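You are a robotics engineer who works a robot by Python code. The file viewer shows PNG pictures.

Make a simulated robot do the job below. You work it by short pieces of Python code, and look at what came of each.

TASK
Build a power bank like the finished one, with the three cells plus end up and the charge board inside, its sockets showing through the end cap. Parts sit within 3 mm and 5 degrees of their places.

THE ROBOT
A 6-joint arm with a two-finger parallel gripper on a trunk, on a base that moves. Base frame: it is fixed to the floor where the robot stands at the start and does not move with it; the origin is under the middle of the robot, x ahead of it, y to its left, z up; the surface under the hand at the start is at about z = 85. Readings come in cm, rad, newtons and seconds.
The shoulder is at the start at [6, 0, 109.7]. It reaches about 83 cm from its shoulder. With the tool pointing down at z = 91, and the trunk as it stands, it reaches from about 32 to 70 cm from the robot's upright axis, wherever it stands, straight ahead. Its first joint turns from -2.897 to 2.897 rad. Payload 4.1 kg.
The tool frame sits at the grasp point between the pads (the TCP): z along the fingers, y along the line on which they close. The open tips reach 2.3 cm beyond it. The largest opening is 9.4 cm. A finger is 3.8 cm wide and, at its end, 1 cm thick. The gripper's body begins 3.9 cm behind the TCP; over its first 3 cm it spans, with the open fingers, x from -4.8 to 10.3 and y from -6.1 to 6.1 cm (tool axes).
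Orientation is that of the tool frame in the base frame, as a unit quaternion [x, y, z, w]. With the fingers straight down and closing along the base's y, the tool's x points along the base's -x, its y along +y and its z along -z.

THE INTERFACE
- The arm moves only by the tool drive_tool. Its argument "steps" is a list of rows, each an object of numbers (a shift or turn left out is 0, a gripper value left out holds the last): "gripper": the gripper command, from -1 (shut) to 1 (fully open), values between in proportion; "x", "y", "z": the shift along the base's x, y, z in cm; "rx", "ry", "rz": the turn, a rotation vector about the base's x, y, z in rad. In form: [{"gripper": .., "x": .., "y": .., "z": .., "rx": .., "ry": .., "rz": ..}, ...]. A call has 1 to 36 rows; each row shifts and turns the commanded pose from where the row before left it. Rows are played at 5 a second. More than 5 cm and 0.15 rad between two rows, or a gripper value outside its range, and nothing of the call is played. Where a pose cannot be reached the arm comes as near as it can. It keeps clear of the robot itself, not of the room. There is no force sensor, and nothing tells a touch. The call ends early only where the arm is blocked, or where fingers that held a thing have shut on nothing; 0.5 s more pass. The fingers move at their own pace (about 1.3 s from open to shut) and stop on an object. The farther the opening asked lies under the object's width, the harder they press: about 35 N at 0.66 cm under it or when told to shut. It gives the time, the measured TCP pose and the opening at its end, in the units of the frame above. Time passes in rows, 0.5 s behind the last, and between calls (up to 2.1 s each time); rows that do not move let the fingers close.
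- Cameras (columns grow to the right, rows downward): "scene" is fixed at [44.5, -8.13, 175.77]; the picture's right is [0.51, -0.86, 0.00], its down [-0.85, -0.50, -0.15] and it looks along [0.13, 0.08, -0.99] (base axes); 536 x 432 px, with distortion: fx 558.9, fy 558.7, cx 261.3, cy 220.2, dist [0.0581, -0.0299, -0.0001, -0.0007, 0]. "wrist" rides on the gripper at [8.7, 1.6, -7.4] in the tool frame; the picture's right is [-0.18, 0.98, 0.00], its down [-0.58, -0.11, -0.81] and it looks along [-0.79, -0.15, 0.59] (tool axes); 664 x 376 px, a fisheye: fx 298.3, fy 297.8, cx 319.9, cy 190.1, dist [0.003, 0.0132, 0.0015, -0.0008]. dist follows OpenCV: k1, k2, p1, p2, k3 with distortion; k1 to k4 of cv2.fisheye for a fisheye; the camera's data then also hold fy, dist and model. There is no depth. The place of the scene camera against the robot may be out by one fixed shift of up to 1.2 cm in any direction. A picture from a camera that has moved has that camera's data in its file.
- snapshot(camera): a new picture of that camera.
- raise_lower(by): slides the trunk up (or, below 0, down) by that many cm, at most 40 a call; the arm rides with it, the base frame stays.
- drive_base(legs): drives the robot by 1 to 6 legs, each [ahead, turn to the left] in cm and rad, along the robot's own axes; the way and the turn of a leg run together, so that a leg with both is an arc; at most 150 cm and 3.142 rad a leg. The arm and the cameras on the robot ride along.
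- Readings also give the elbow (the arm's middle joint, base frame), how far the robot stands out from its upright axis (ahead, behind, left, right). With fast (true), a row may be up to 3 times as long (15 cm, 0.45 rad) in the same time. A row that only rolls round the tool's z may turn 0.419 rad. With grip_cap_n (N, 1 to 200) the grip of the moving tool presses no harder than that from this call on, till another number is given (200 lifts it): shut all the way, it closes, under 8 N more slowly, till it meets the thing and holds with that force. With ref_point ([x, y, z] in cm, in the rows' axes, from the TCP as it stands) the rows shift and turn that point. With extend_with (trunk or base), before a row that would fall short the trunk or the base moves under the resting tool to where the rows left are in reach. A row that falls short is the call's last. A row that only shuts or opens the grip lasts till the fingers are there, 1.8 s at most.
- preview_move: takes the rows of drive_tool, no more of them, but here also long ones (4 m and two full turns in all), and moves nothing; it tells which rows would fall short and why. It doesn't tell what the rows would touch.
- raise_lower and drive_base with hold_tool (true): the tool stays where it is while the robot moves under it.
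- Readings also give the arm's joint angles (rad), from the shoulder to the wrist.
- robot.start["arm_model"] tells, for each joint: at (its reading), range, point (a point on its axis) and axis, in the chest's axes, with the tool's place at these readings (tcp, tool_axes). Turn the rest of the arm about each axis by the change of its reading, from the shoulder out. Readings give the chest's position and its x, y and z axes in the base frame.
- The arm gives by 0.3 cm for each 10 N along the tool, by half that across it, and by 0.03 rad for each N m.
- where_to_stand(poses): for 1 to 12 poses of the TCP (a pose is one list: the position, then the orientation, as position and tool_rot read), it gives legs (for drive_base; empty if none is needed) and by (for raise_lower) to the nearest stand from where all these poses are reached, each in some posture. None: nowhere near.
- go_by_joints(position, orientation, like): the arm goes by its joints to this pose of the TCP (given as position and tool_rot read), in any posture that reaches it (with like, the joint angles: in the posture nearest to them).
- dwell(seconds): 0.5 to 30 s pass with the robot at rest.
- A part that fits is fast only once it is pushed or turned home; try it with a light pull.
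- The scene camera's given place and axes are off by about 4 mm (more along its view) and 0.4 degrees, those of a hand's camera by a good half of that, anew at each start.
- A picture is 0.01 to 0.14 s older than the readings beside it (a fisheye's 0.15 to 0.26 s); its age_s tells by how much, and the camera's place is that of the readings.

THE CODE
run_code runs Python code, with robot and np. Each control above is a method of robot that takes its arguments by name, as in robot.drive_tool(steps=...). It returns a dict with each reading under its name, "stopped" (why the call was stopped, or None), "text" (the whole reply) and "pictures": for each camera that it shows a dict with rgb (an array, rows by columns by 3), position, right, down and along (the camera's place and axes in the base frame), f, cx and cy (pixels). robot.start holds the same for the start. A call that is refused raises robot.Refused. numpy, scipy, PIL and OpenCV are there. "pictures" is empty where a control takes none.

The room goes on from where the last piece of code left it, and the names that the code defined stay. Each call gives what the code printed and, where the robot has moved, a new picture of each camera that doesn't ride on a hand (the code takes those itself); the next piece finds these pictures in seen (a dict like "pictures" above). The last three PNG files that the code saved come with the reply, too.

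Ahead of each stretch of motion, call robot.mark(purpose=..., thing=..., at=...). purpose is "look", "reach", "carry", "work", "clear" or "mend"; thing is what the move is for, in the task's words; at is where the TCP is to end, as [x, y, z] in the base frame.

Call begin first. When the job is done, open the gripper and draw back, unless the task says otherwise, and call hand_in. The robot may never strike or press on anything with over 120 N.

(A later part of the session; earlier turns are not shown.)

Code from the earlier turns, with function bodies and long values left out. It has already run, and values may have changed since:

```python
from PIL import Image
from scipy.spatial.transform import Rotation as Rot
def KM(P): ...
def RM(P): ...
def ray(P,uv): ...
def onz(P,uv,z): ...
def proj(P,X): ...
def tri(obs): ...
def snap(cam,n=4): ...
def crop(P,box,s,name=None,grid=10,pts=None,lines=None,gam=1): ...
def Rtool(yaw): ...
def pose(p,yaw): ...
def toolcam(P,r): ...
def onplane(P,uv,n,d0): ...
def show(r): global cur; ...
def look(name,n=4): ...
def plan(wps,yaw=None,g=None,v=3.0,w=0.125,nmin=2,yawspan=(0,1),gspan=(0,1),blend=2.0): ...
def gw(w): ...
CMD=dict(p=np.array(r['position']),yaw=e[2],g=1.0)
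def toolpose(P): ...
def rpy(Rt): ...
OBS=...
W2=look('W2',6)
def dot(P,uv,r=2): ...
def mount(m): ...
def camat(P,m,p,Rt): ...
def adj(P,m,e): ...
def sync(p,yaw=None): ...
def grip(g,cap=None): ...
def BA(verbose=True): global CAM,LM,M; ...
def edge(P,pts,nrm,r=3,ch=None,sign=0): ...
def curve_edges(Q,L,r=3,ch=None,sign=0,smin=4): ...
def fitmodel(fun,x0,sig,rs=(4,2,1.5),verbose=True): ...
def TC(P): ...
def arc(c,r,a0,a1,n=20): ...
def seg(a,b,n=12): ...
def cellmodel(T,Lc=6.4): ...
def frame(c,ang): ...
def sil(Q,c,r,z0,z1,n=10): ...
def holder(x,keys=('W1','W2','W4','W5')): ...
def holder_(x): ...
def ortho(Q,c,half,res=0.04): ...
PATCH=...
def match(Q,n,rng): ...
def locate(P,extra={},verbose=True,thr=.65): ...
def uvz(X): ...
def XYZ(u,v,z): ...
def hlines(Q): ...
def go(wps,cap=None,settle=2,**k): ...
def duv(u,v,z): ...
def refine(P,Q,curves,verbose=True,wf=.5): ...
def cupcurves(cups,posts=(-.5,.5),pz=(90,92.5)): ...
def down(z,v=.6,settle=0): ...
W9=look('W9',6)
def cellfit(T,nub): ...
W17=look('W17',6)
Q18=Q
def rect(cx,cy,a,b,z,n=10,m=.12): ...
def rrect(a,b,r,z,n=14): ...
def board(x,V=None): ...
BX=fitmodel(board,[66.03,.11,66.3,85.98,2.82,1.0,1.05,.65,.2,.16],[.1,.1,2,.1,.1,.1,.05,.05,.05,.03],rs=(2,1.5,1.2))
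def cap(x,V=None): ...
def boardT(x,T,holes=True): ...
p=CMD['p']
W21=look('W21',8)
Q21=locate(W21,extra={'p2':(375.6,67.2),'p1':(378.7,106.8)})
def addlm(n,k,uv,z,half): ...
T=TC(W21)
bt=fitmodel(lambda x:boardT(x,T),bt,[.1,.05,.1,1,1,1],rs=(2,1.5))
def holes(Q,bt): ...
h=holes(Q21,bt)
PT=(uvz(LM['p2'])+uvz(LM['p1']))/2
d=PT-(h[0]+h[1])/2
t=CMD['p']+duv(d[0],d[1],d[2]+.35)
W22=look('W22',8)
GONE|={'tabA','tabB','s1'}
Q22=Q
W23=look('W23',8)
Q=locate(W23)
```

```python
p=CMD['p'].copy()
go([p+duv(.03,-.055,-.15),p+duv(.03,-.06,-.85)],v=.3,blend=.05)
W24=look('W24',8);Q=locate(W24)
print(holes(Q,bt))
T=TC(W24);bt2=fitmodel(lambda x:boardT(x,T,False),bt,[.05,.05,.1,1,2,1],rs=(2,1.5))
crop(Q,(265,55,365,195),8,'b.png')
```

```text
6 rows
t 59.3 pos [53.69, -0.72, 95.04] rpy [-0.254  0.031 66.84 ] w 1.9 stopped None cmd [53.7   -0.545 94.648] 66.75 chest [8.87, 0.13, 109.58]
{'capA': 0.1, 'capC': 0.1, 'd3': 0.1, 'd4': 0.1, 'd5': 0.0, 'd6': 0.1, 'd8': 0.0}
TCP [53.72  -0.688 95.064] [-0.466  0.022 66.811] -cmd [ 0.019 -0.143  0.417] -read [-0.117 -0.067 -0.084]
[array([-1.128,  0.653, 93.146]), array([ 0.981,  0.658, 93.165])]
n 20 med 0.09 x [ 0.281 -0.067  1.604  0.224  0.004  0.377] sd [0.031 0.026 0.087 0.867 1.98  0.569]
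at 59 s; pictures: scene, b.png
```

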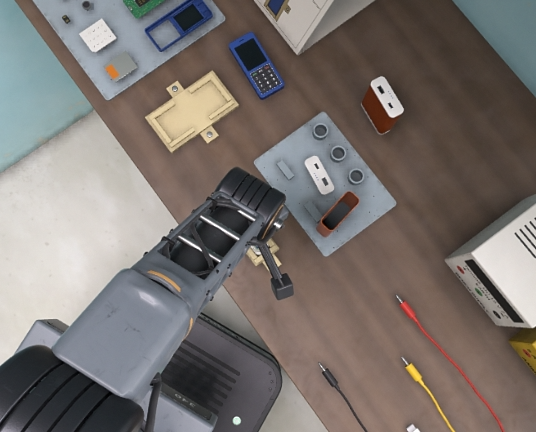

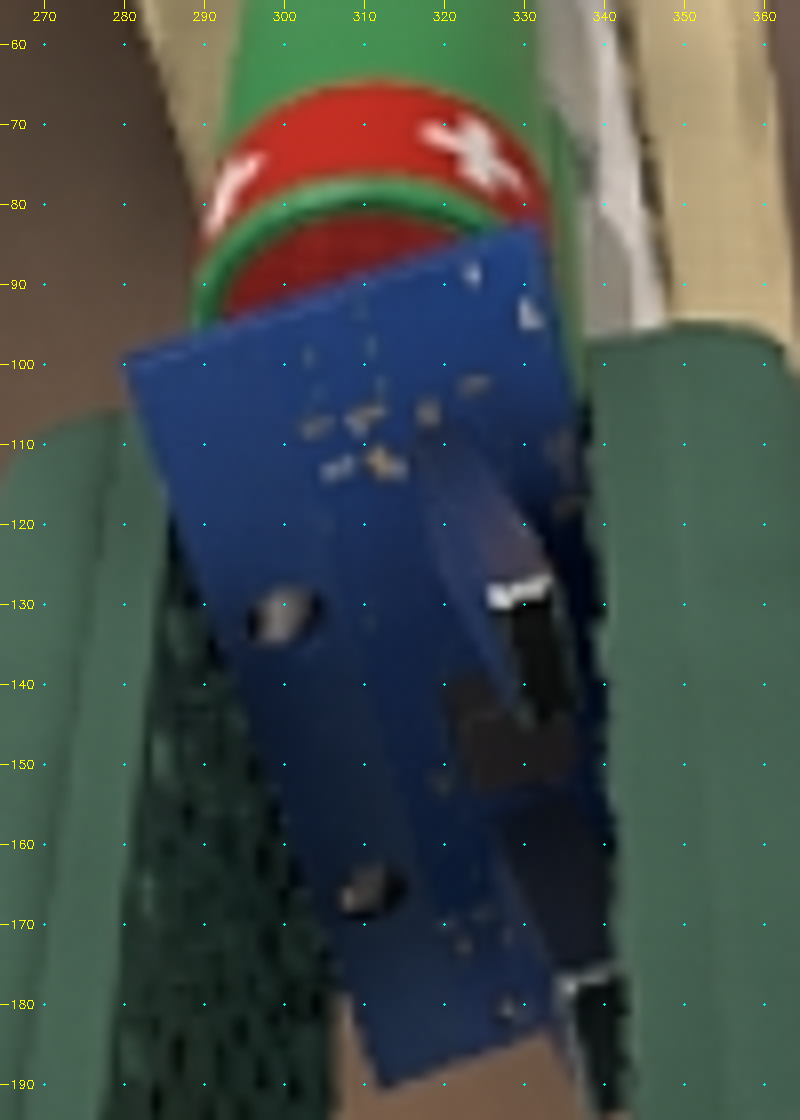

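```python
Q24=Q
def Rb_(x): return Rot.from_rotvec(np.radians(x[3:6])).as_matrix()@np.diag([-1,1,-1.])
def boardT2(x,T,holes=True):
    out=boardT(x,T,holes);F=lambda L:L@Rb_(x).T+x[:3]
    return out+[(T,F(seg((-1.6,-BX[5],0),(2.6,-BX[5],0),20)),(0,-1,1))]
bt2=fitmodel(lambda x:boardT2(x,T),[0,-.05,1.62,14,0,0],[.05,.05,.1,5,2,1],rs=(4,2,1.5))
print(holes(Q,bt2),proj(Q,[LM['p2'],LM['p1']]))
a=crop(T,(265,55,365,195),6,lines=[c[1] for c in boardT2(bt2,T)],gam=.7)
b=crop(T,(285,115,325,175),14,gam=.55,pts=proj(Q,[LM['p2'],LM['p1']]))
Image.fromarray(np.hstack([a,b])).save('a.png')
def sleeve(x,V):
    F=frame(x[:2],x[2]);z,a,b,r,t=x[3:8];out=[]
    for Q in V:
        o=Rot.from_euler('z',-x[2],degrees=True).apply(Q['position']-np.array([x[0],x[1],0]))
        for L,Li in zip(rrect(a,b,r,z),rrect(a-t,b-t,r-t,z)):
            tt=np.gradient(L,axis=0);n=np.c_[tt[:,1],-tt[:,0]];v=((o-L)[:,:2]*n).sum(1)>0
            if v.all(): out.append((Q,F(L+np.array([0,0,x[8]-z])),(1,0,-1)))
            elif not v.any(): out.append((Q,F(L),(1,0,-1)))
            out.append((Q,F(Li),(1,.5,0)))
    return out
SX0=fitmodel(lambda x:sleeve(x,[CAM[k] for k in('W1','W2','W3','S0')]),[66.6,-14.45,-9,92.9,3.33,1.24,.7,.11,85.22],[.2,.2,2,.3,.1,.1,.1,.05,.02],rs=(6,4,2,1.5))
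crop(CAM['W3'],(370,0,650,180),4,'b.png',lines=[c[1] for c in sleeve(SX0,[CAM['W3']])])
a=crop(W9,(290,160,315,195),20);b=crop(W2,(605,110,630,145),20);c=crop(W21,(365,45,390,80),20)
Image.fromarray(np.hstack([a,b,c])).save('c.png')
```

```text
n 82 med 0.16 x [-0.005 -0.011  1.593 17.384 -0.657 -0.152] sd [0.019 0.006 0.02  0.553 0.198 0.091]
[array([-1.113,  0.606, 93.616]), array([ 0.995,  0.595, 93.638])] [[299.83  134.094]
 [310.725 166.87 ]]
n 220 med 0.15 x [ 66.556 -14.477 -10.152  92.987   3.403   1.325   0.84    0.206  85.357] sd [0.009 0.004 0.112 0.011 0.009 0.007 0.029 0.007 0.028]
at 59 s; pictures: a.png, b.png, c.png
```

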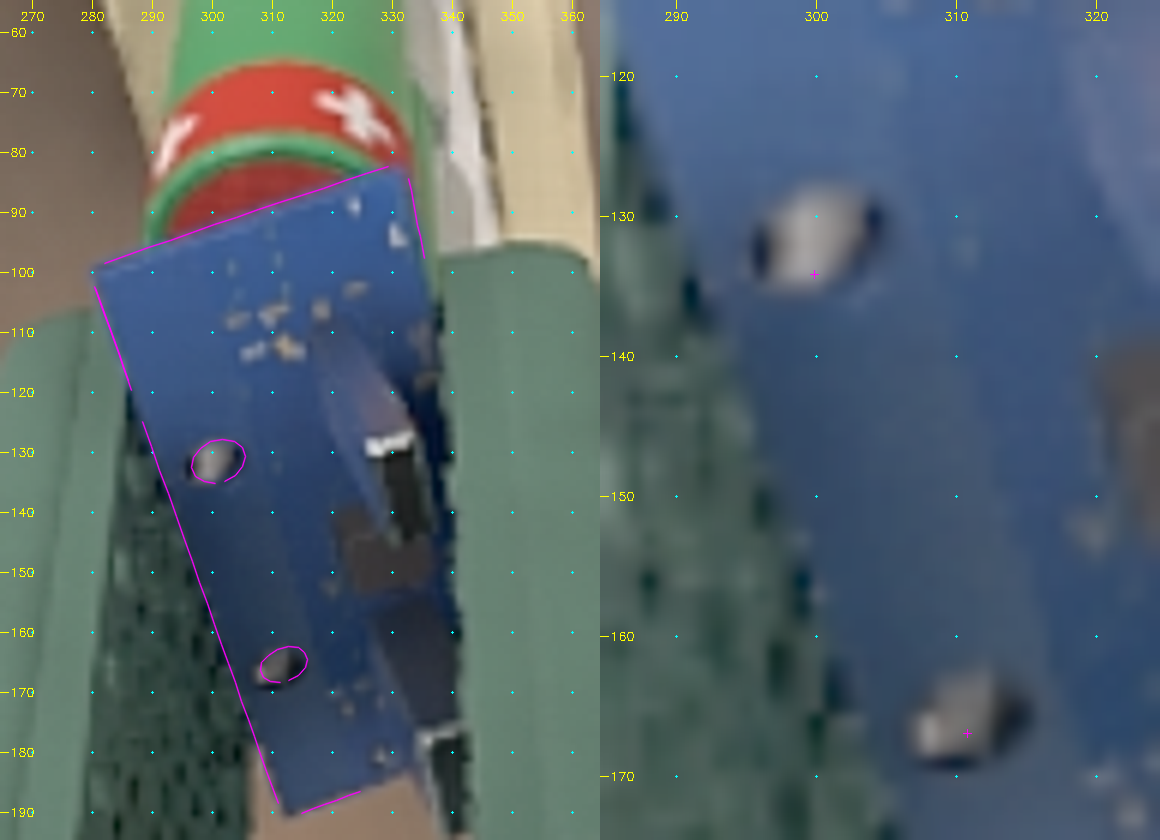

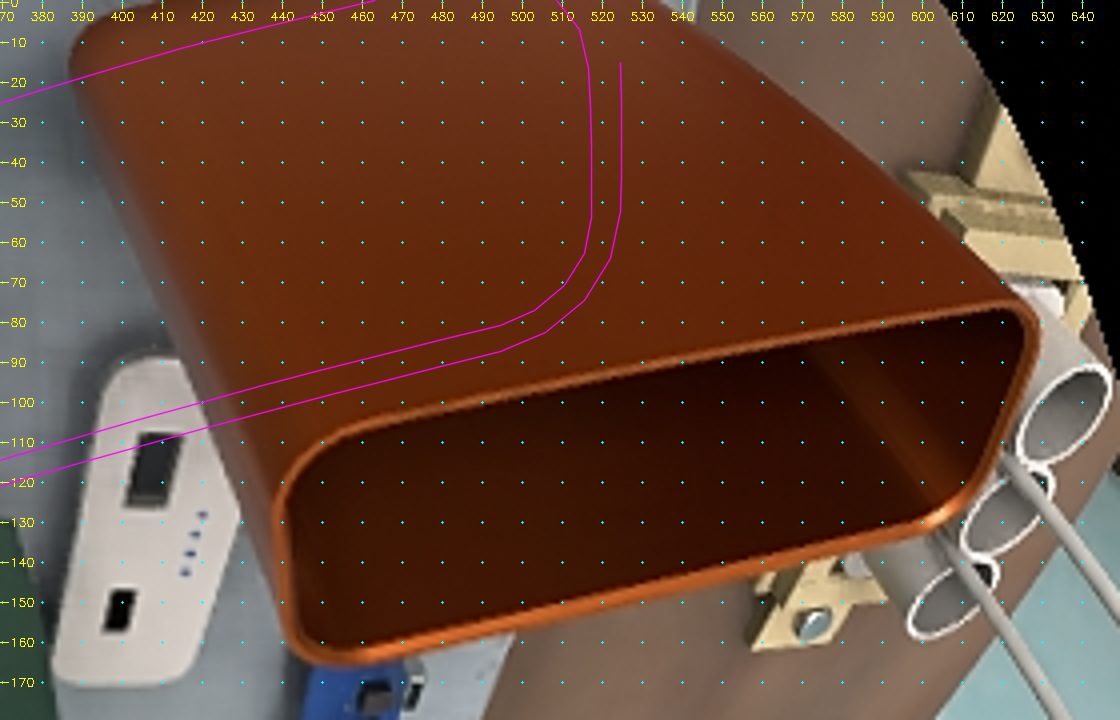

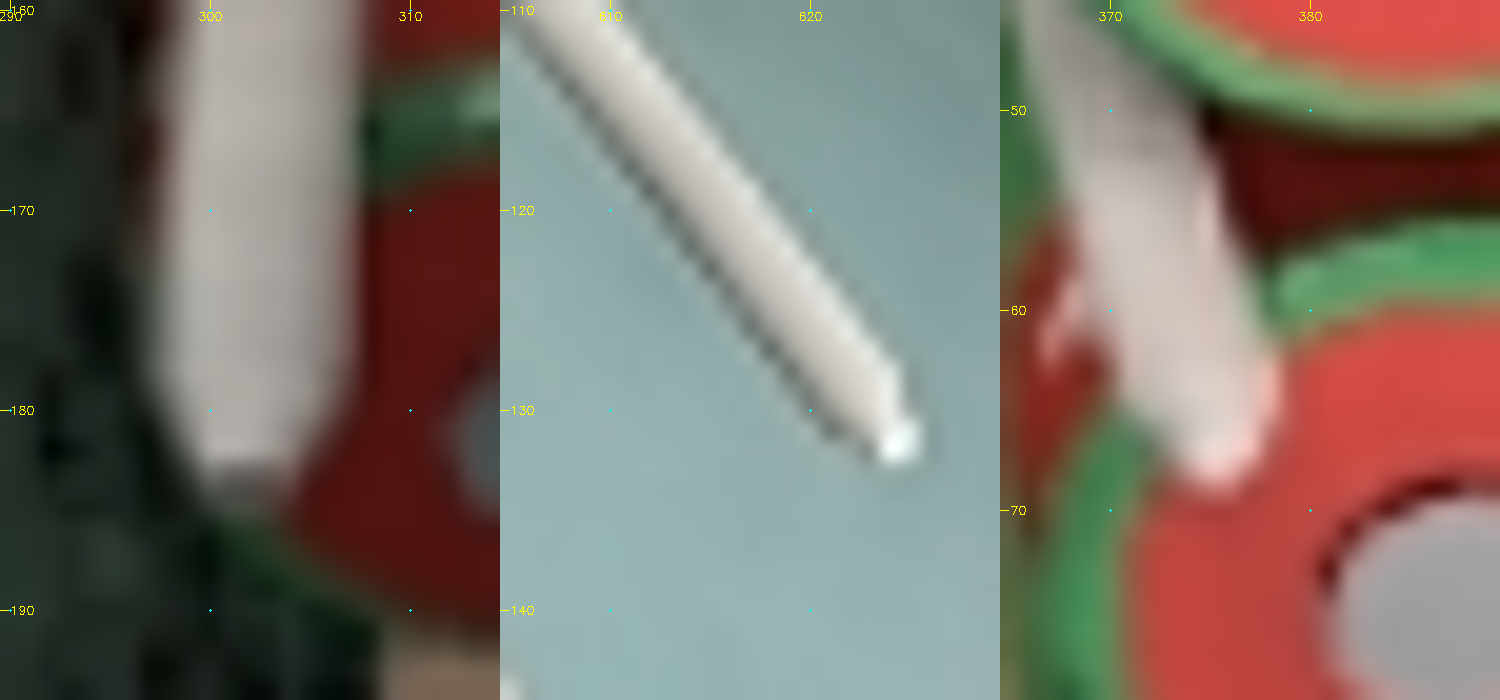

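```python
robot.mark(purpose='mend',thing='charge board',at=[66.1,0.15,87.7])
down(96.3,v=.8,settle=2)
W25=look('W25',8);Q=locate(W25);Q25=Q
T=TC(W25);bt2=fitmodel(lambda x:boardT2(x,T),bt2,[.05,.05,.1,5,2,1],rs=(3,2,1.5))
crop(Q,(260,0,380,200),6,'b.png',pts=proj(Q,[LM['n3']]))
```

```text
5 rows
t 60.4 pos [53.46, -0.59, 96.62] rpy [-0.063 -0.096 66.84 ] w 1.9 stopped None cmd [53.7   -0.545 96.3  ] 66.75 chest [8.9, 0.13, 109.58]
{'capA': 0.1, 'capC': 0.1, 'd3': 0.1, 'd4': 0.3, 'd5': 0.4, 'd6': 0.2, 'd8': 0.1}
TCP [53.571 -0.655 96.476] [-0.21  -0.047 66.775] -cmd [-0.129 -0.11   0.176] -read [-0.185 -0.022 -0.016]
n 86 med 0.2 x [-0.028 -0.026  1.62  17.448 -0.86  -0.058] sd [0.021 0.007 0.022 0.531 0.212 0.103]
at 60 s; pictures: scene, b.png
```

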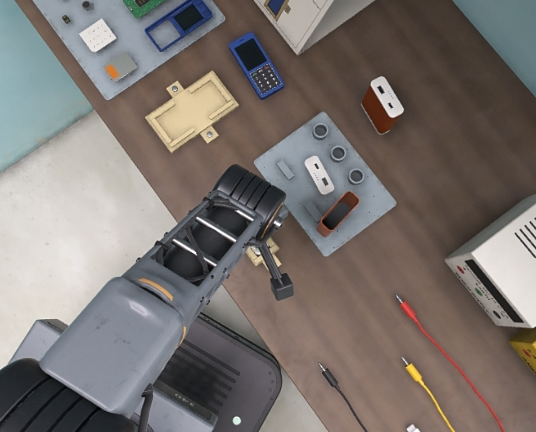

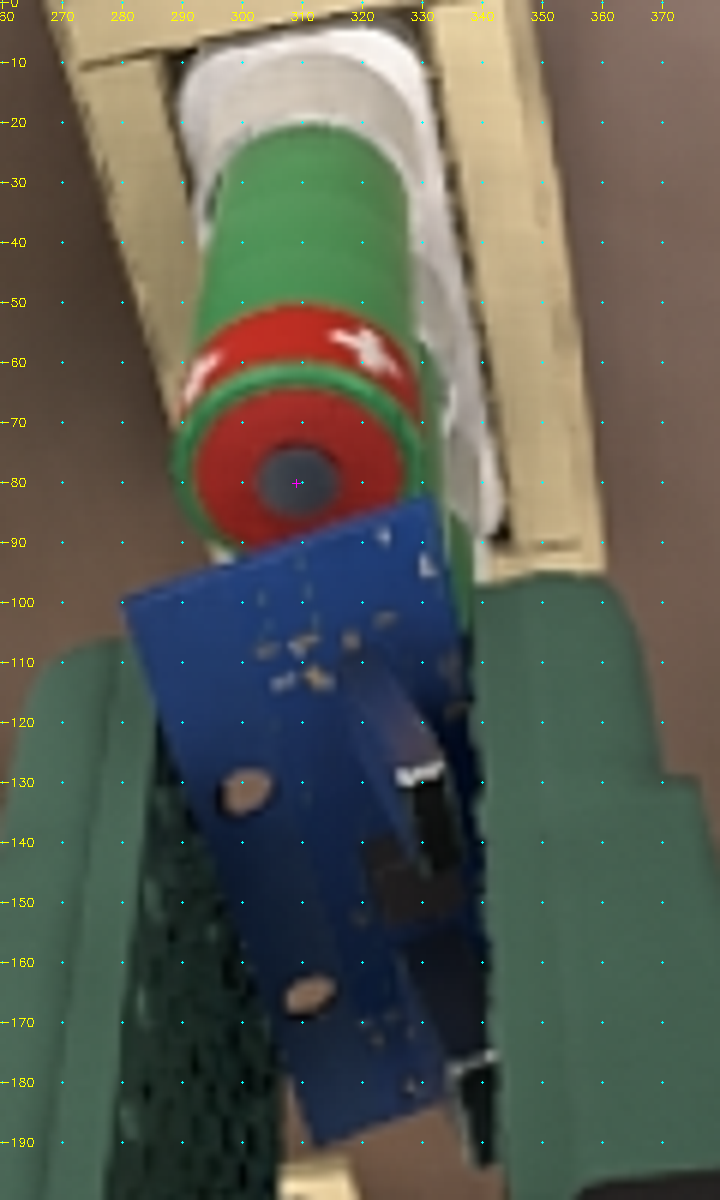

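```python
def ped(x,V):
    F=frame(x[:2],x[2]);z,a,b=x[3:6]
    return [(Q,F(L)) for Q in V for L in rect(0,0,a,b,z,14)]
V=[Q21,Q22,Q25,dict(CAM['S0'],rgb=snap('scene',8)['rgb'])]
PX=fitmodel(lambda x:ped(x,V),[66.06,.075,66.75,85.82,1.55,.5],[.15,.15,2,.05,.2,.1],rs=(2.5,1.5,1))
a=crop(Q21,(205,75,265,140),9,lines=[c[1] for c in ped(PX,[Q21])]);b=crop(Q21,(205,75,265,140),9)
Image.fromarray(np.hstack([a,b])).save('a.png')
```

```text
n 138 med 0.13 x [66.062  0.077 66.891 85.848  1.659  0.565] sd [0.014 0.01  0.234 0.018 0.009 0.004]
at 60 s; pictures: a.png
```

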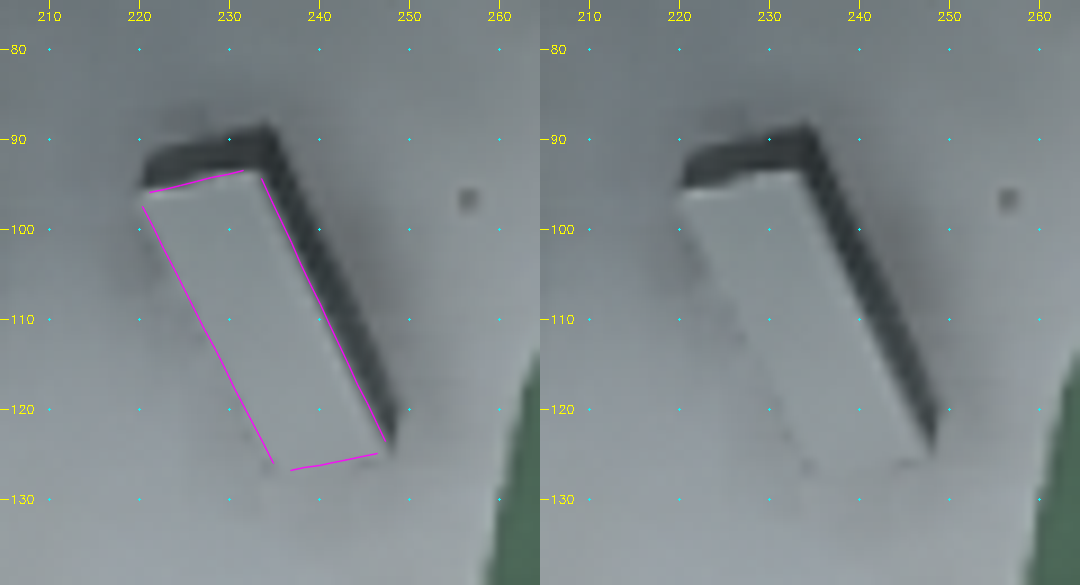

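```python
t=np.array([66.111,.199,87.78])+duv(0,.12,0)
go([(t[0]-4,t[1]-.3,96),(t[0],t[1],92),t],blend=2.5,v=2.2,settle=0)
grip(gw(2.8))
W26=look('W26',6);T=TC(W26)
bt=fitmodel(lambda x:boardT(x,T),[0,0,1.86,0,0,0],[.1,.2,.1,3,1,2],rs=(5,3,2,1.5))
crop(T,(260,50,390,200),7,'b.png',lines=[c[1] for c in boardT(bt,T)],gam=.7)
```

```text
11 rows
t 63.1 pos [66.35, 0.01, 88.06] rpy [-0.063 -0.096 66.84 ] w 1.9 stopped None cmd [66.221  0.152 87.78 ] 66.75 chest [8.9, 0.12, 109.58]
t 63.8 pos [66.36, 0.03, 88.04] rpy [-0.063 -0.096 66.84 ] w 2.81 stopped None cmd [66.221  0.152 87.78 ] 66.75 chest [8.9, 0.13, 109.58]
n 64 med 0.24 x [ 0.011  0.01   1.907 -2.573 -0.08   0.04 ] sd [0.028 0.009 0.038 0.997 0.204 0.139]
at 64 s; pictures: scene, b.png
```

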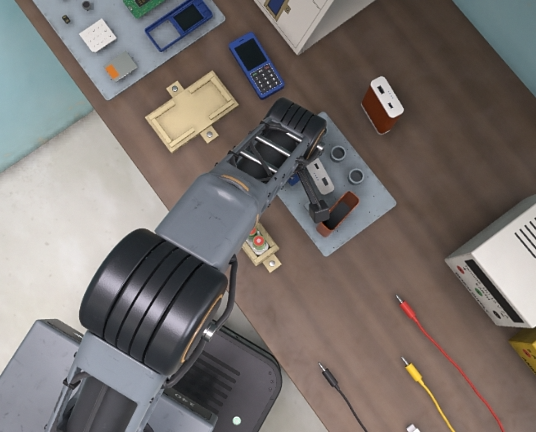

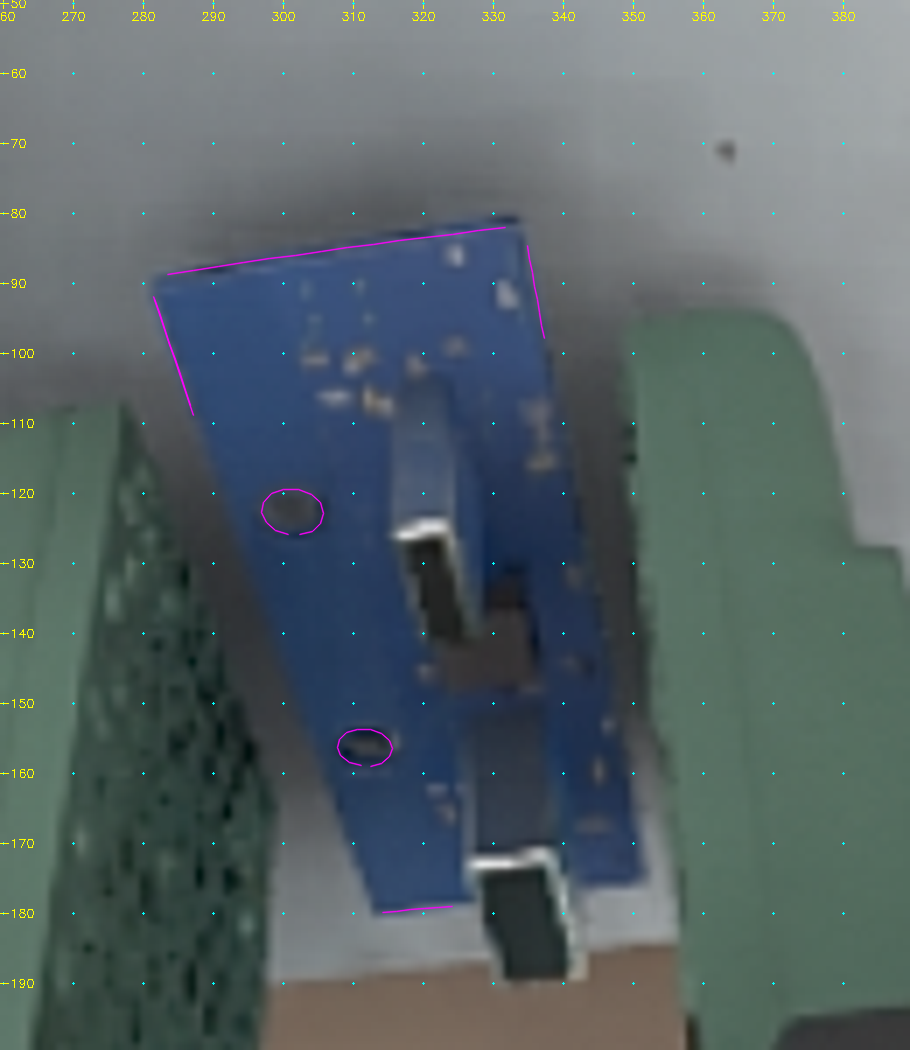

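```python
grip(-1,cap=200)
robot.mark(purpose='carry',thing='charge board',at=[53.78,-0.64,94.8])
p=CMD['p'];t=np.array([53.73,-.525,95.85])+duv(0,.02,0)
go([(p[0],p[1],92),XYZ(1.8,3.6,96.9),(t[0],t[1],96.9),t],blend=2.0,v=2.2)
W27=look('W27',8);Q=locate(W27);Q27=Q
T=TC(W27);bt=fitmodel(lambda x:boardT2(x,T),[0,-.04,1.92,0,-.5,0],[.1,.05,.1,2,1,1],rs=(3,2,1.5))
print(holes(Q,bt),uvz(CMD['p']))
crop(Q,(265,50,365,195),7,'b.png',pts=proj(Q,[LM['p1'],LM['p2'],LM['n3']]))
```

```text
t 64.4 pos [66.36, 0.03, 88.04] rpy [-0.063 -0.096 66.84 ] w 1.96 stopped None cmd [66.221  0.152 87.78 ] 66.75 chest [8.9, 0.12, 109.58]
14 rows
t 67.3 pos [53.69, -0.65, 95.97] rpy [-0.063 -0.096 66.84 ] w 1.96 stopped None cmd [53.748 -0.533 95.85 ] 66.75 chest [8.9, 0.13, 109.58]
{'capA': 0.1, 'capC': 0.2, 'd3': 0.1, 'd4': 0.1, 'd5': 0.2, 'd6': 0.1, 'd8': 0.1}
TCP [53.7   -0.558 95.88 ] [-0.313  0.113 66.743] -cmd [-0.048 -0.025  0.03 ] -read [-0.016  0.003  0.043]
n 82 med 0.2 x [ 0.006 -0.032  1.982 -0.782 -0.472 -0.152] sd [0.024 0.007 0.031 0.683 0.198 0.096]
[array([-1.015,  0.571, 93.847]), array([ 1.093,  0.565, 93.86 ])] [ 0.089 -0.071 95.85 ]
at 67 s; pictures: scene, b.png
```

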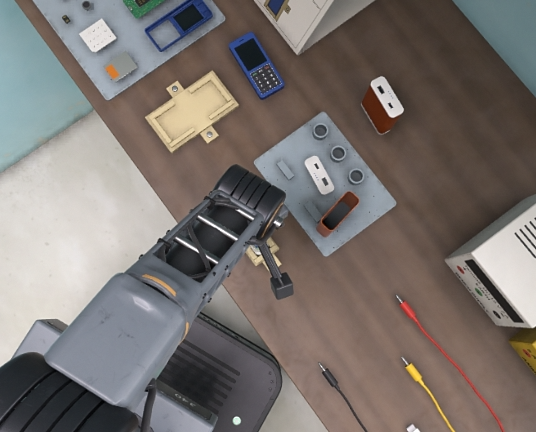

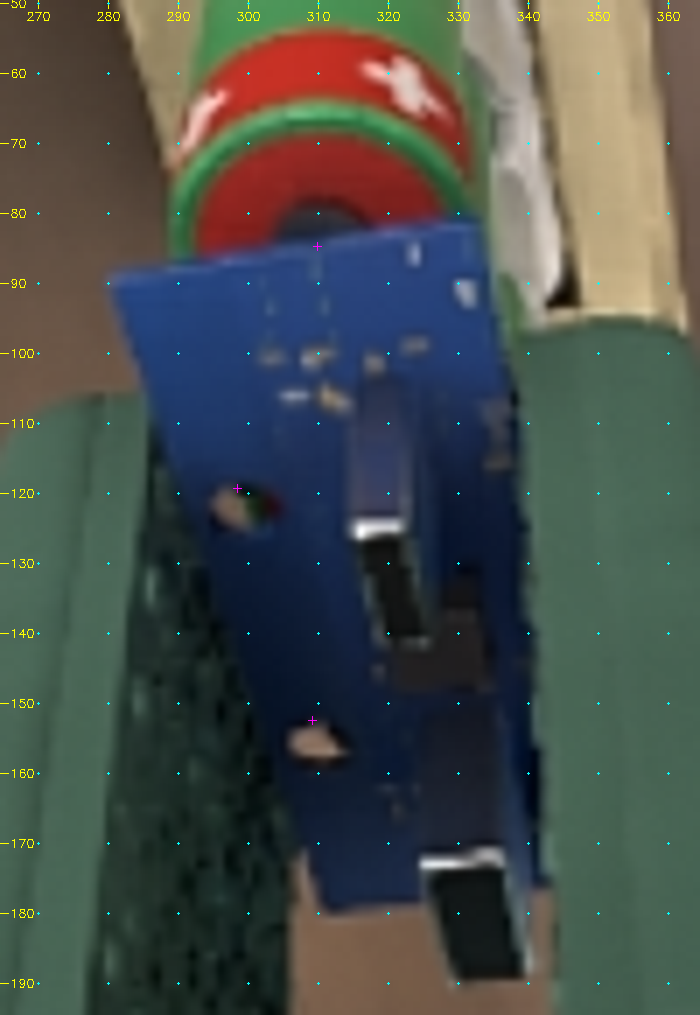

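```python
def step(du,dv,dz,name):
    global Q,T
    go([CMD['p']+duv(du,dv,dz)],nmin=1)
    P=look(name,10);Q=locate(P);T=TC(P)
    b=fitmodel(lambda x:boardT2(x,T,False),bt,[.02,.05,.03,5,1,1],rs=(3,2,1.5))
    print(holes(Q,bt),uvz(CMD['p']),proj(Q,[LM['p2'],LM['p1']]))
    hc=[Rb_(bt)@np.array([s*BX[6],-BX[7],0])+bt[:3] for s in(-1,1)];print('hole px',proj(T,hc))
    a=crop(Q,(265,55,365,195),6);b=crop(T,(285,110,325,170),14,gam=.6)
    Image.fromarray(np.hstack([a,b])).save('a.png')
step(-.02,.035,-.15,'W28')
```

```text
3 rows
t 68.0 pos [53.63, -0.67, 95.93] rpy [-0.063 -0.096 66.84 ] w 1.96 stopped None cmd [53.773 -0.565 95.7  ] 66.75 chest [8.9, 0.13, 109.58]
{'capA': 0.1, 'capC': 0.2, 'd3': 0.0, 'd4': 0.1, 'd5': 0.2, 'd6': 0.1, 'd8': 0.1}
TCP [53.791 -0.65  95.784] [-0.243  0.169 66.792] -cmd [ 0.018 -0.085  0.084] -read [-0.126 -0.051  0.058]
n 59 med 0.13 x [ 0.02  -0.016  1.966  0.499 -0.308 -0.147] sd [0.015 0.005 0.019 0.652 0.157 0.086]
[array([-1.066,  0.689, 93.751]), array([ 1.043,  0.682, 93.762])] [ 0.069 -0.036 95.7  ] [[301.38  121.286]
 [311.743 154.402]]
hole px [[300.329 122.004]
 [310.867 155.782]]
at 68 s; pictures: scene, a.png
```

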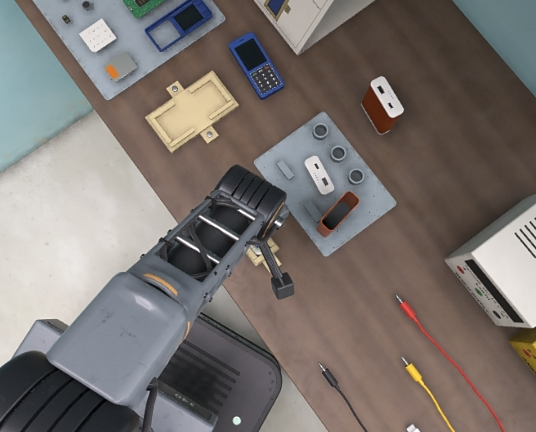

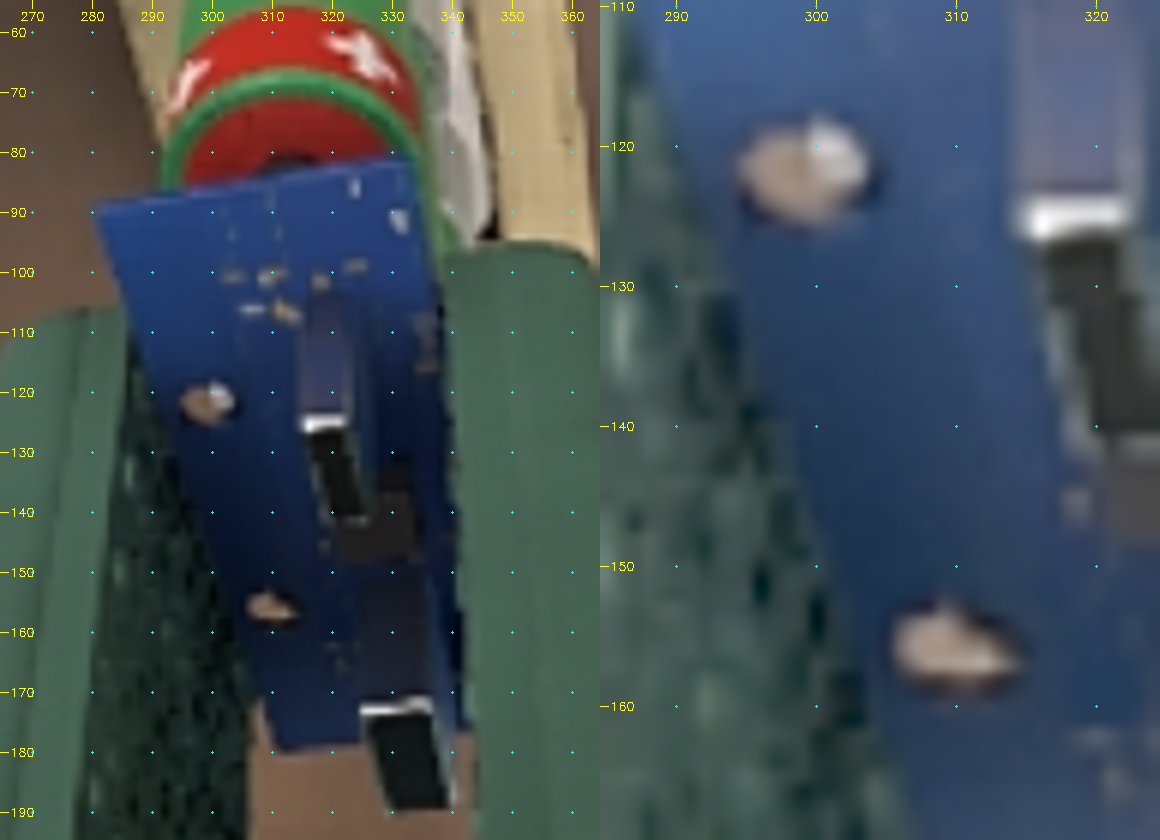

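```python
step(.025,-.075,-.08,'W29')
```

```text
3 rows
t 68.9 pos [53.68, -0.61, 95.86] rpy [-0.063 -0.096 66.84 ] w 1.96 stopped None cmd [53.714 -0.513 95.62 ] 66.75 chest [8.9, 0.13, 109.58]
{'capA': 0.2, 'capC': 0.1, 'd3': 0.2, 'd4': 0.6, 'd5': 0.1, 'd6': 0.1, 'd8': 0.1}
TCP [53.619 -0.644 95.775] [-0.157 -0.04  66.831] -cmd [-0.094 -0.132  0.155] -read [-0.194 -0.118  0.008]
n 57 med 0.11 x [ 0.016 -0.022  1.973  0.33  -0.395 -0.152] sd [0.014 0.005 0.018 0.584 0.159 0.093]
[array([-1.12 ,  0.527, 93.736]), array([ 0.989,  0.518, 93.755])] [ 0.094 -0.111 95.62 ] [[297.89  123.026]
 [308.561 155.714]]
hole px [[300.329 122.004]
 [310.867 155.782]]
at 69 s; pictures: scene, a.png
```

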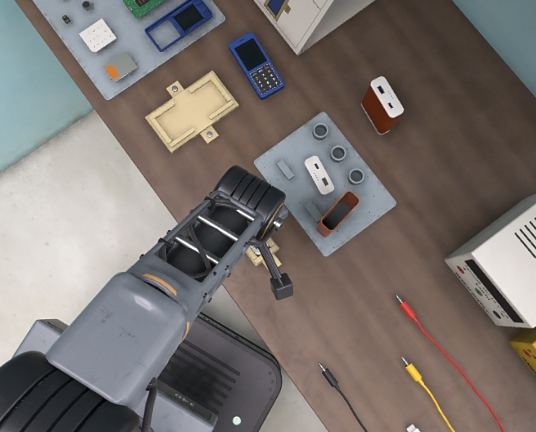

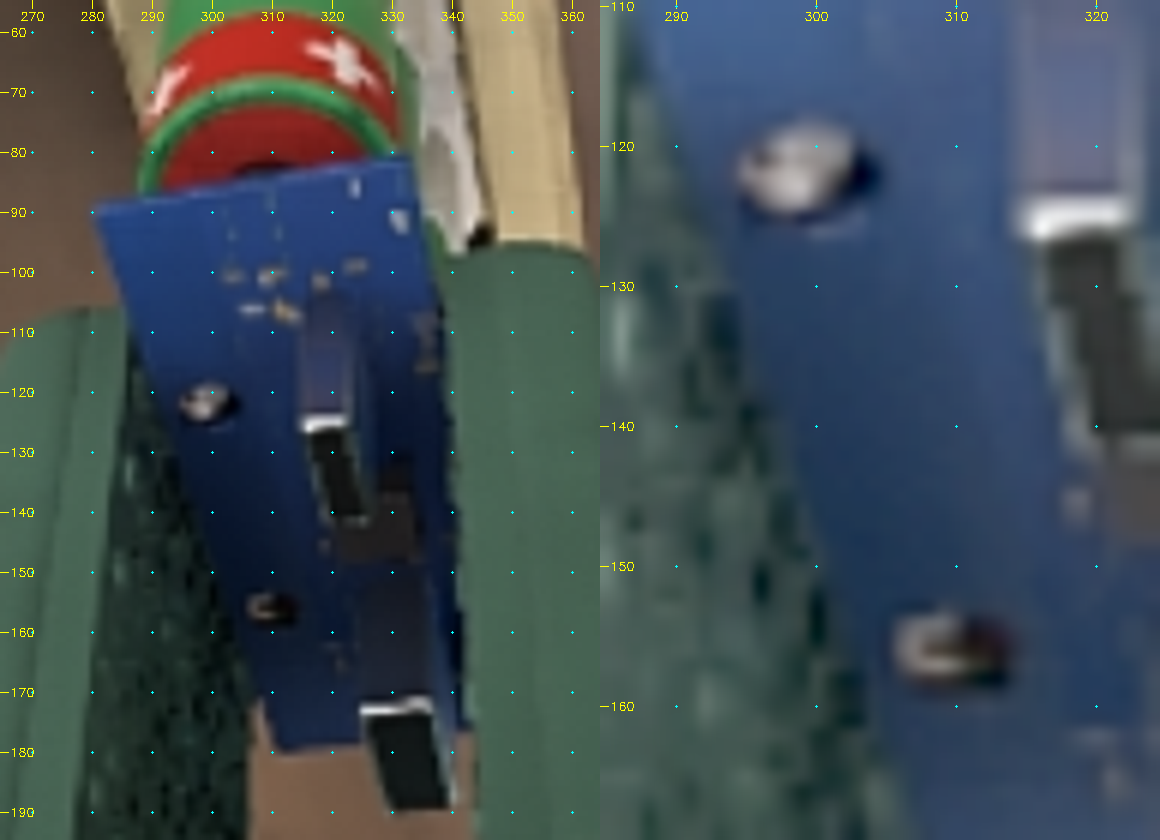

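```python
step(.04,0.0,-.32,'W30')
```

```text
3 rows
t 69.5 pos [53.66, -0.64, 95.53] rpy [-0.063 -0.096 66.84 ] w 1.96 stopped None cmd [53.729 -0.476 95.3  ] 66.75 chest [8.9, 0.13, 109.58]
{'capA': 0.1, 'capC': 0.2, 'd3': 0.1, 'd4': 0.2, 'd5': 0.3, 'd6': 0.2, 'd8': 0.1}
TCP [53.666 -0.561 95.391] [-0.302  0.008 66.747] -cmd [-0.063 -0.085  0.091] -read [-0.15   0.012  0.042]
n 58 med 0.13 x [ 0.021 -0.018  1.966  0.58  -0.294 -0.121] sd [0.016 0.005 0.02  0.696 0.164 0.091]
[array([-1.028,  0.541, 93.355]), array([ 1.081,  0.535, 93.372])] [ 0.134 -0.111 95.3  ] [[297.2   127.399]
 [308.281 160.445]]
hole px [[300.329 122.004]
 [310.867 155.782]]
at 70 s; pictures: scene, a.png
```

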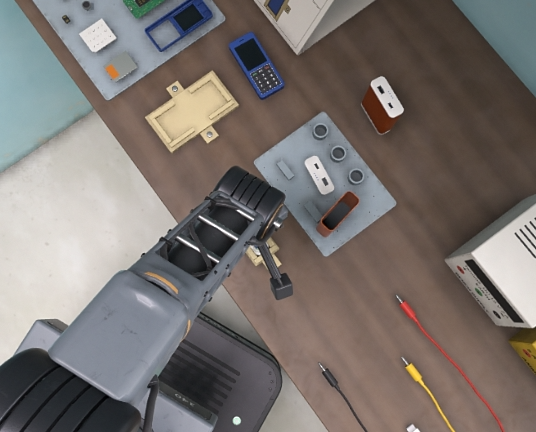

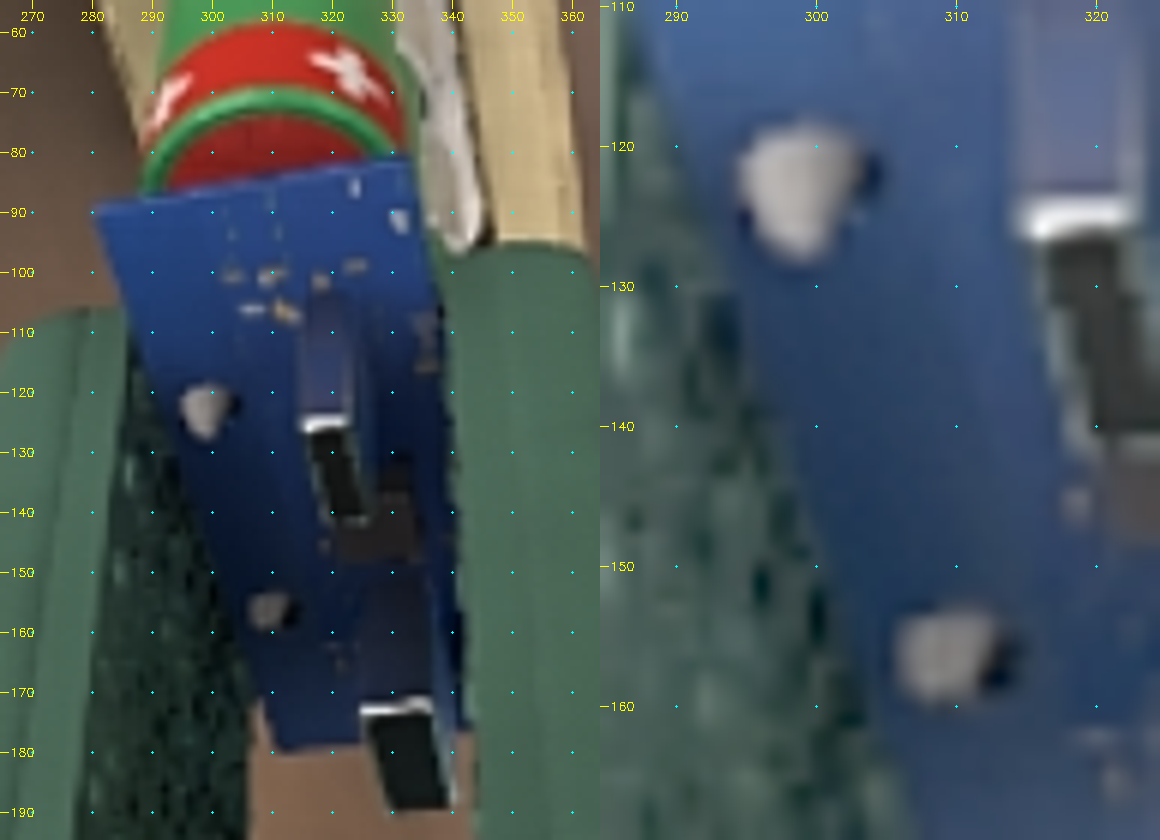

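```python
robot.mark(purpose='work',thing='charge board',at=[53.75,-0.6,94.9])
go([CMD['p']+duv(-.01,.02,-.7)],v=.3)
W31=look('W31',10);Q=locate(W31);T=TC(W31)
b=fitmodel(lambda x:boardT2(x,T,False),bt,[.02,.05,.03,5,1,1],rs=(3,2,1.5))
print(holes(Q,b),uvz(CMD['p']),proj(Q,[LM['p2'],LM['p1']]))
crop(Q,(265,55,365,195),7,'a.png',gam=.7)
```

```text
6 rows
t 70.8 pos [53.55, -0.54, 94.83] rpy [-0.063 -0.096 66.84 ] w 1.96 stopped None cmd [53.744 -0.493 94.6  ] 66.75 chest [8.9, 0.13, 109.58]
{'capA': 0.1, 'capC': 0.1, 'd3': 0.1, 'd4': 0.3, 'd5': 0.1, 'd6': 0.2, 'd8': 0.1}
TCP [53.679 -0.545 94.77 ] [-0.26   0.135 66.722] -cmd [-0.065 -0.052  0.17 ] -read [-0.12   0.009 -0.043]
n 49 med 0.15 x [ 0.037 -0.019  2.052  7.138 -0.805 -0.212] sd [0.021 0.007 0.026 1.197 0.228 0.117]
[array([-1.044,  0.534, 92.748]), array([ 1.065,  0.525, 92.772])] [ 0.124 -0.091 94.6  ] [[296.352 137.518]
 [307.94  170.614]]
at 71 s; pictures: scene, a.png
```

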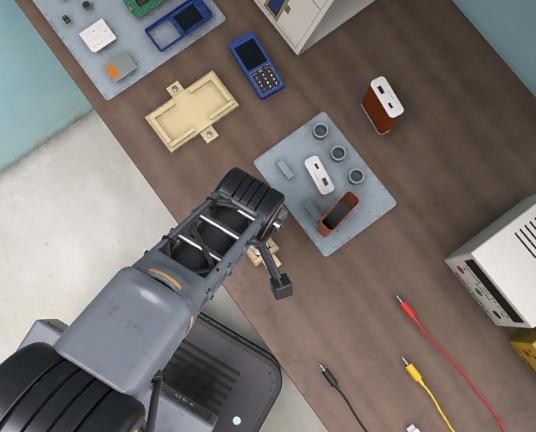

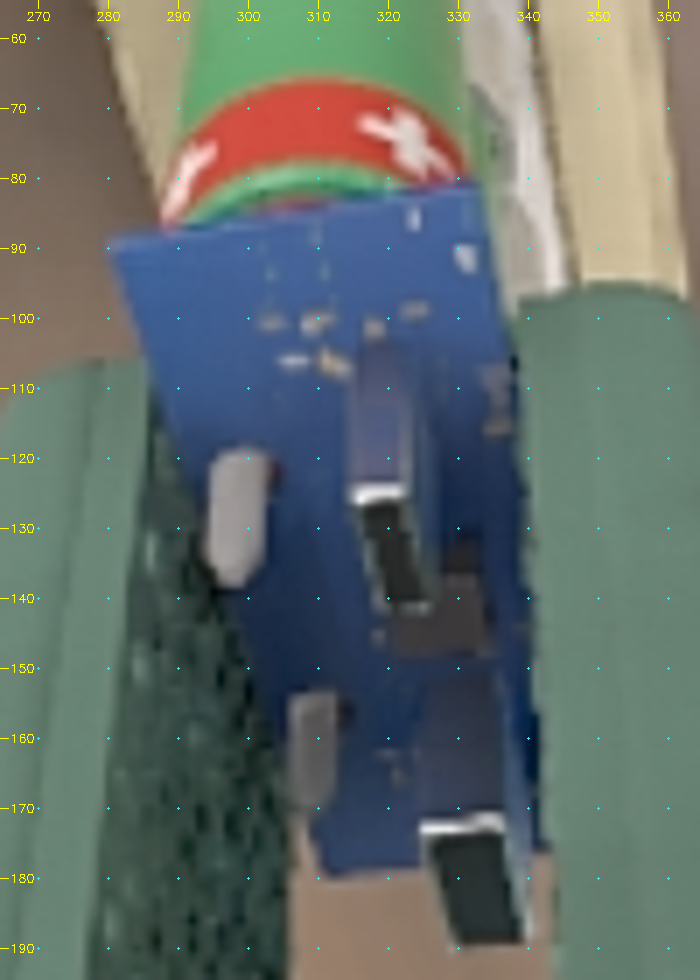

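```python
go([CMD['p']+duv(0,.03,-.65)],v=.4)
W32=look('W32',8);Q=locate(W32);print(uvz(Q['tp']));a=crop(Q,(265,15,365,195),5,gam=.7)
go([CMD['p']+duv(0,0,1.0)],v=.6)
W33=look('W33',8);Q=locate(W33);print(uvz(Q['tp']));b=crop(Q,(265,15,365,195),5,gam=.7)
Image.fromarray(np.hstack([crop(W31,(265,15,365,195),5,gam=.7),a,b])).save('a.png')
```

```text
4 rows
t 71.7 pos [53.59, -0.54, 94.81] rpy [-0.381 -0.161 66.745] w 1.96 stopped None cmd [53.771 -0.505 93.95 ] 66.75 chest [8.8, -0.1, 109.69]
{'capA': 0.1, 'capC': 0.1, 'd3': 0.3, 'd4': 0.3, 'd5': 0.4, 'd6': 0.0, 'd8': 0.2}
TCP [53.692 -0.557 94.748] [-0.456  0.071 66.705] -cmd [-0.079 -0.053  0.798] -read [-0.143  0.005 -0.048]
[ 0.044 -0.113 94.748]
4 rows
t 72.6 pos [53.72, -0.61, 95.11] rpy [-0.063 -0.096 66.744] w 1.96 stopped None cmd [53.771 -0.505 94.95 ] 66.75 chest [9.02, 0.02, 109.59]
{'capA': 0.1, 'capC': 0.1, 'd3': 0.0, 'd4': 0.2, 'd5': 0.4, 'd6': 0.2, 'd8': 0.1}
TCP [53.623 -0.554 95.007] [-0.313  0.145 66.671] -cmd [-0.148 -0.049  0.057] -read [-0.144 -0.044  0.054]
[ 0.02  -0.178 95.007]
at 73 s; pictures: scene, a.png
```

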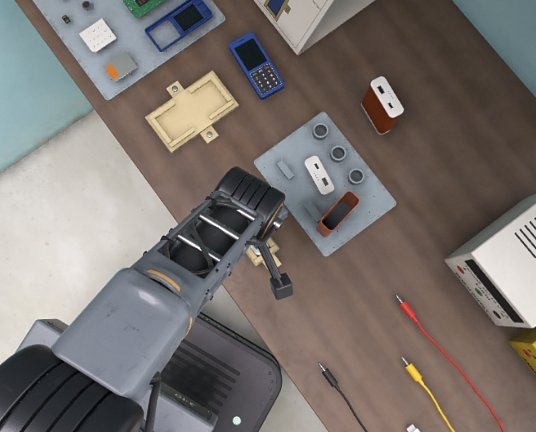

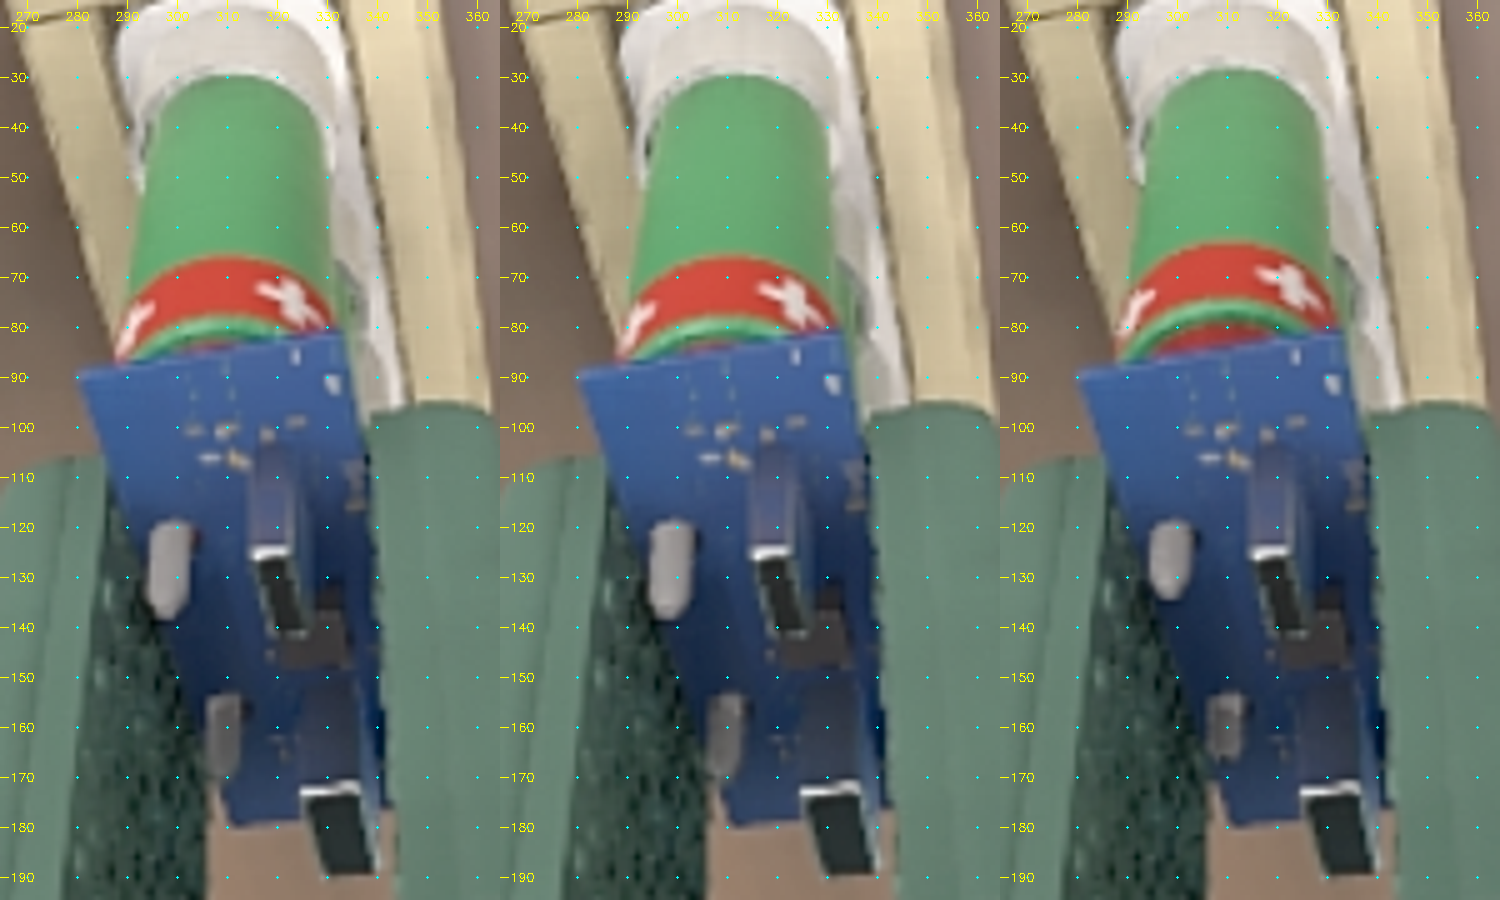

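```python
go([CMD['p']+duv(-.01,.05,-.42)],settle=0)
robot.mark(purpose='clear',thing='charge board',at=[53.8,-0.55,98])
grip(gw(3.8))
W34=look('W34',8);Q=locate(W34);Q34=Q
crop(Q,(255,15,385,200),6,'a.png',gam=.7,pts=proj(Q,[LM['p1'],LM['p2']]+[XYZ(a*2.825,b*1.02,92.8) for a in(-1,1) for b in(-1,1)]))
Snow=dict(CAM['S0'],rgb=snap('scene',8)['rgb'])
e=onz(Snow,[(325.5,226.5),(354.5,194)],92.95);print(e)
c=e.mean(0);ang=np.degrees(np.arctan2(*(e[1]-e[0])[[1,0]]))
Q17=locate(W17,verbose=False)
V=[Snow,CAM['W3'],CAM['W4'],Q21,Q34,Q18,Q17]
SX=fitmodel(lambda x:sleeve(x,V),[c[0],c[1],ang,92.92,3.33,1.24,.7,.11,85.22],[.2,.2,2,.2,.03,.03,.05,.02,.02],rs=(6,4,2,1.5,1.2))
a=crop(CAM['W3'],(370,0,650,180),4,'b.png',lines=[c[1] for c in sleeve(SX,[CAM['W3']])])
a=crop(Q34,(0,0,200,180),5,'c.png',lines=[c[1] for c in sleeve(SX,[Q34])])
```

```text
2 rows
t 73.2 pos [53.78, -0.67, 94.89] rpy [-0.063 -0.096 66.744] w 1.96 stopped None cmd [53.813 -0.534 94.53 ] 66.75 chest [9.01, 0.03, 109.61]
t 73.9 pos [53.71, -0.74, 94.69] rpy [-0.063 -0.096 66.744] w 3.73 stopped None cmd [53.813 -0.534 94.53 ] 66.75 chest [9.01, 0.01, 109.6]
{'capA': 0.0, 'capC': 0.1, 'd3': 0.1, 'd5': 0.3, 'd8': 0.1}
TCP [53.77  -0.688 94.542] [-0.336 -0.009 66.818] -cmd [-0.043 -0.154  0.012] -read [-0.009 -0.031  0.048]
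[[ 59.759 -10.193  92.95 ]
 [ 66.294 -11.547  92.95 ]]
Traceback (most recent call last):
  File "code52", line 11, in <module>
    SX=fitmodel(lambda x:sleeve(x,V),[c[0],c[1],ang,92.92,3.33,1.24,.7,.11,85.22],[.2,.2,2,.2,.03,.03,.05,.02,.02],rs=(6,4,2,1.5,1.2))
  File "code18", line 31, in fitmodel
    s=least_squares(res,x,loss='cauchy',f_scale=1.5,x_scale=sig);x=s.x
  File "code18", line 30, in res
    return np.concatenate([(((proj(c[0],c[1])-e)*n).sum(1))[ok]/.3 for c,(e,n,ok) in zip(fun(x),E)]+[(x-x0)/sig])
                              ~~~~~~~~~~~~~~~^~
ValueError: operands could not be broadcast together with shapes (14,2) (5,2)
at 74 s; pictures: scene, a.png
```

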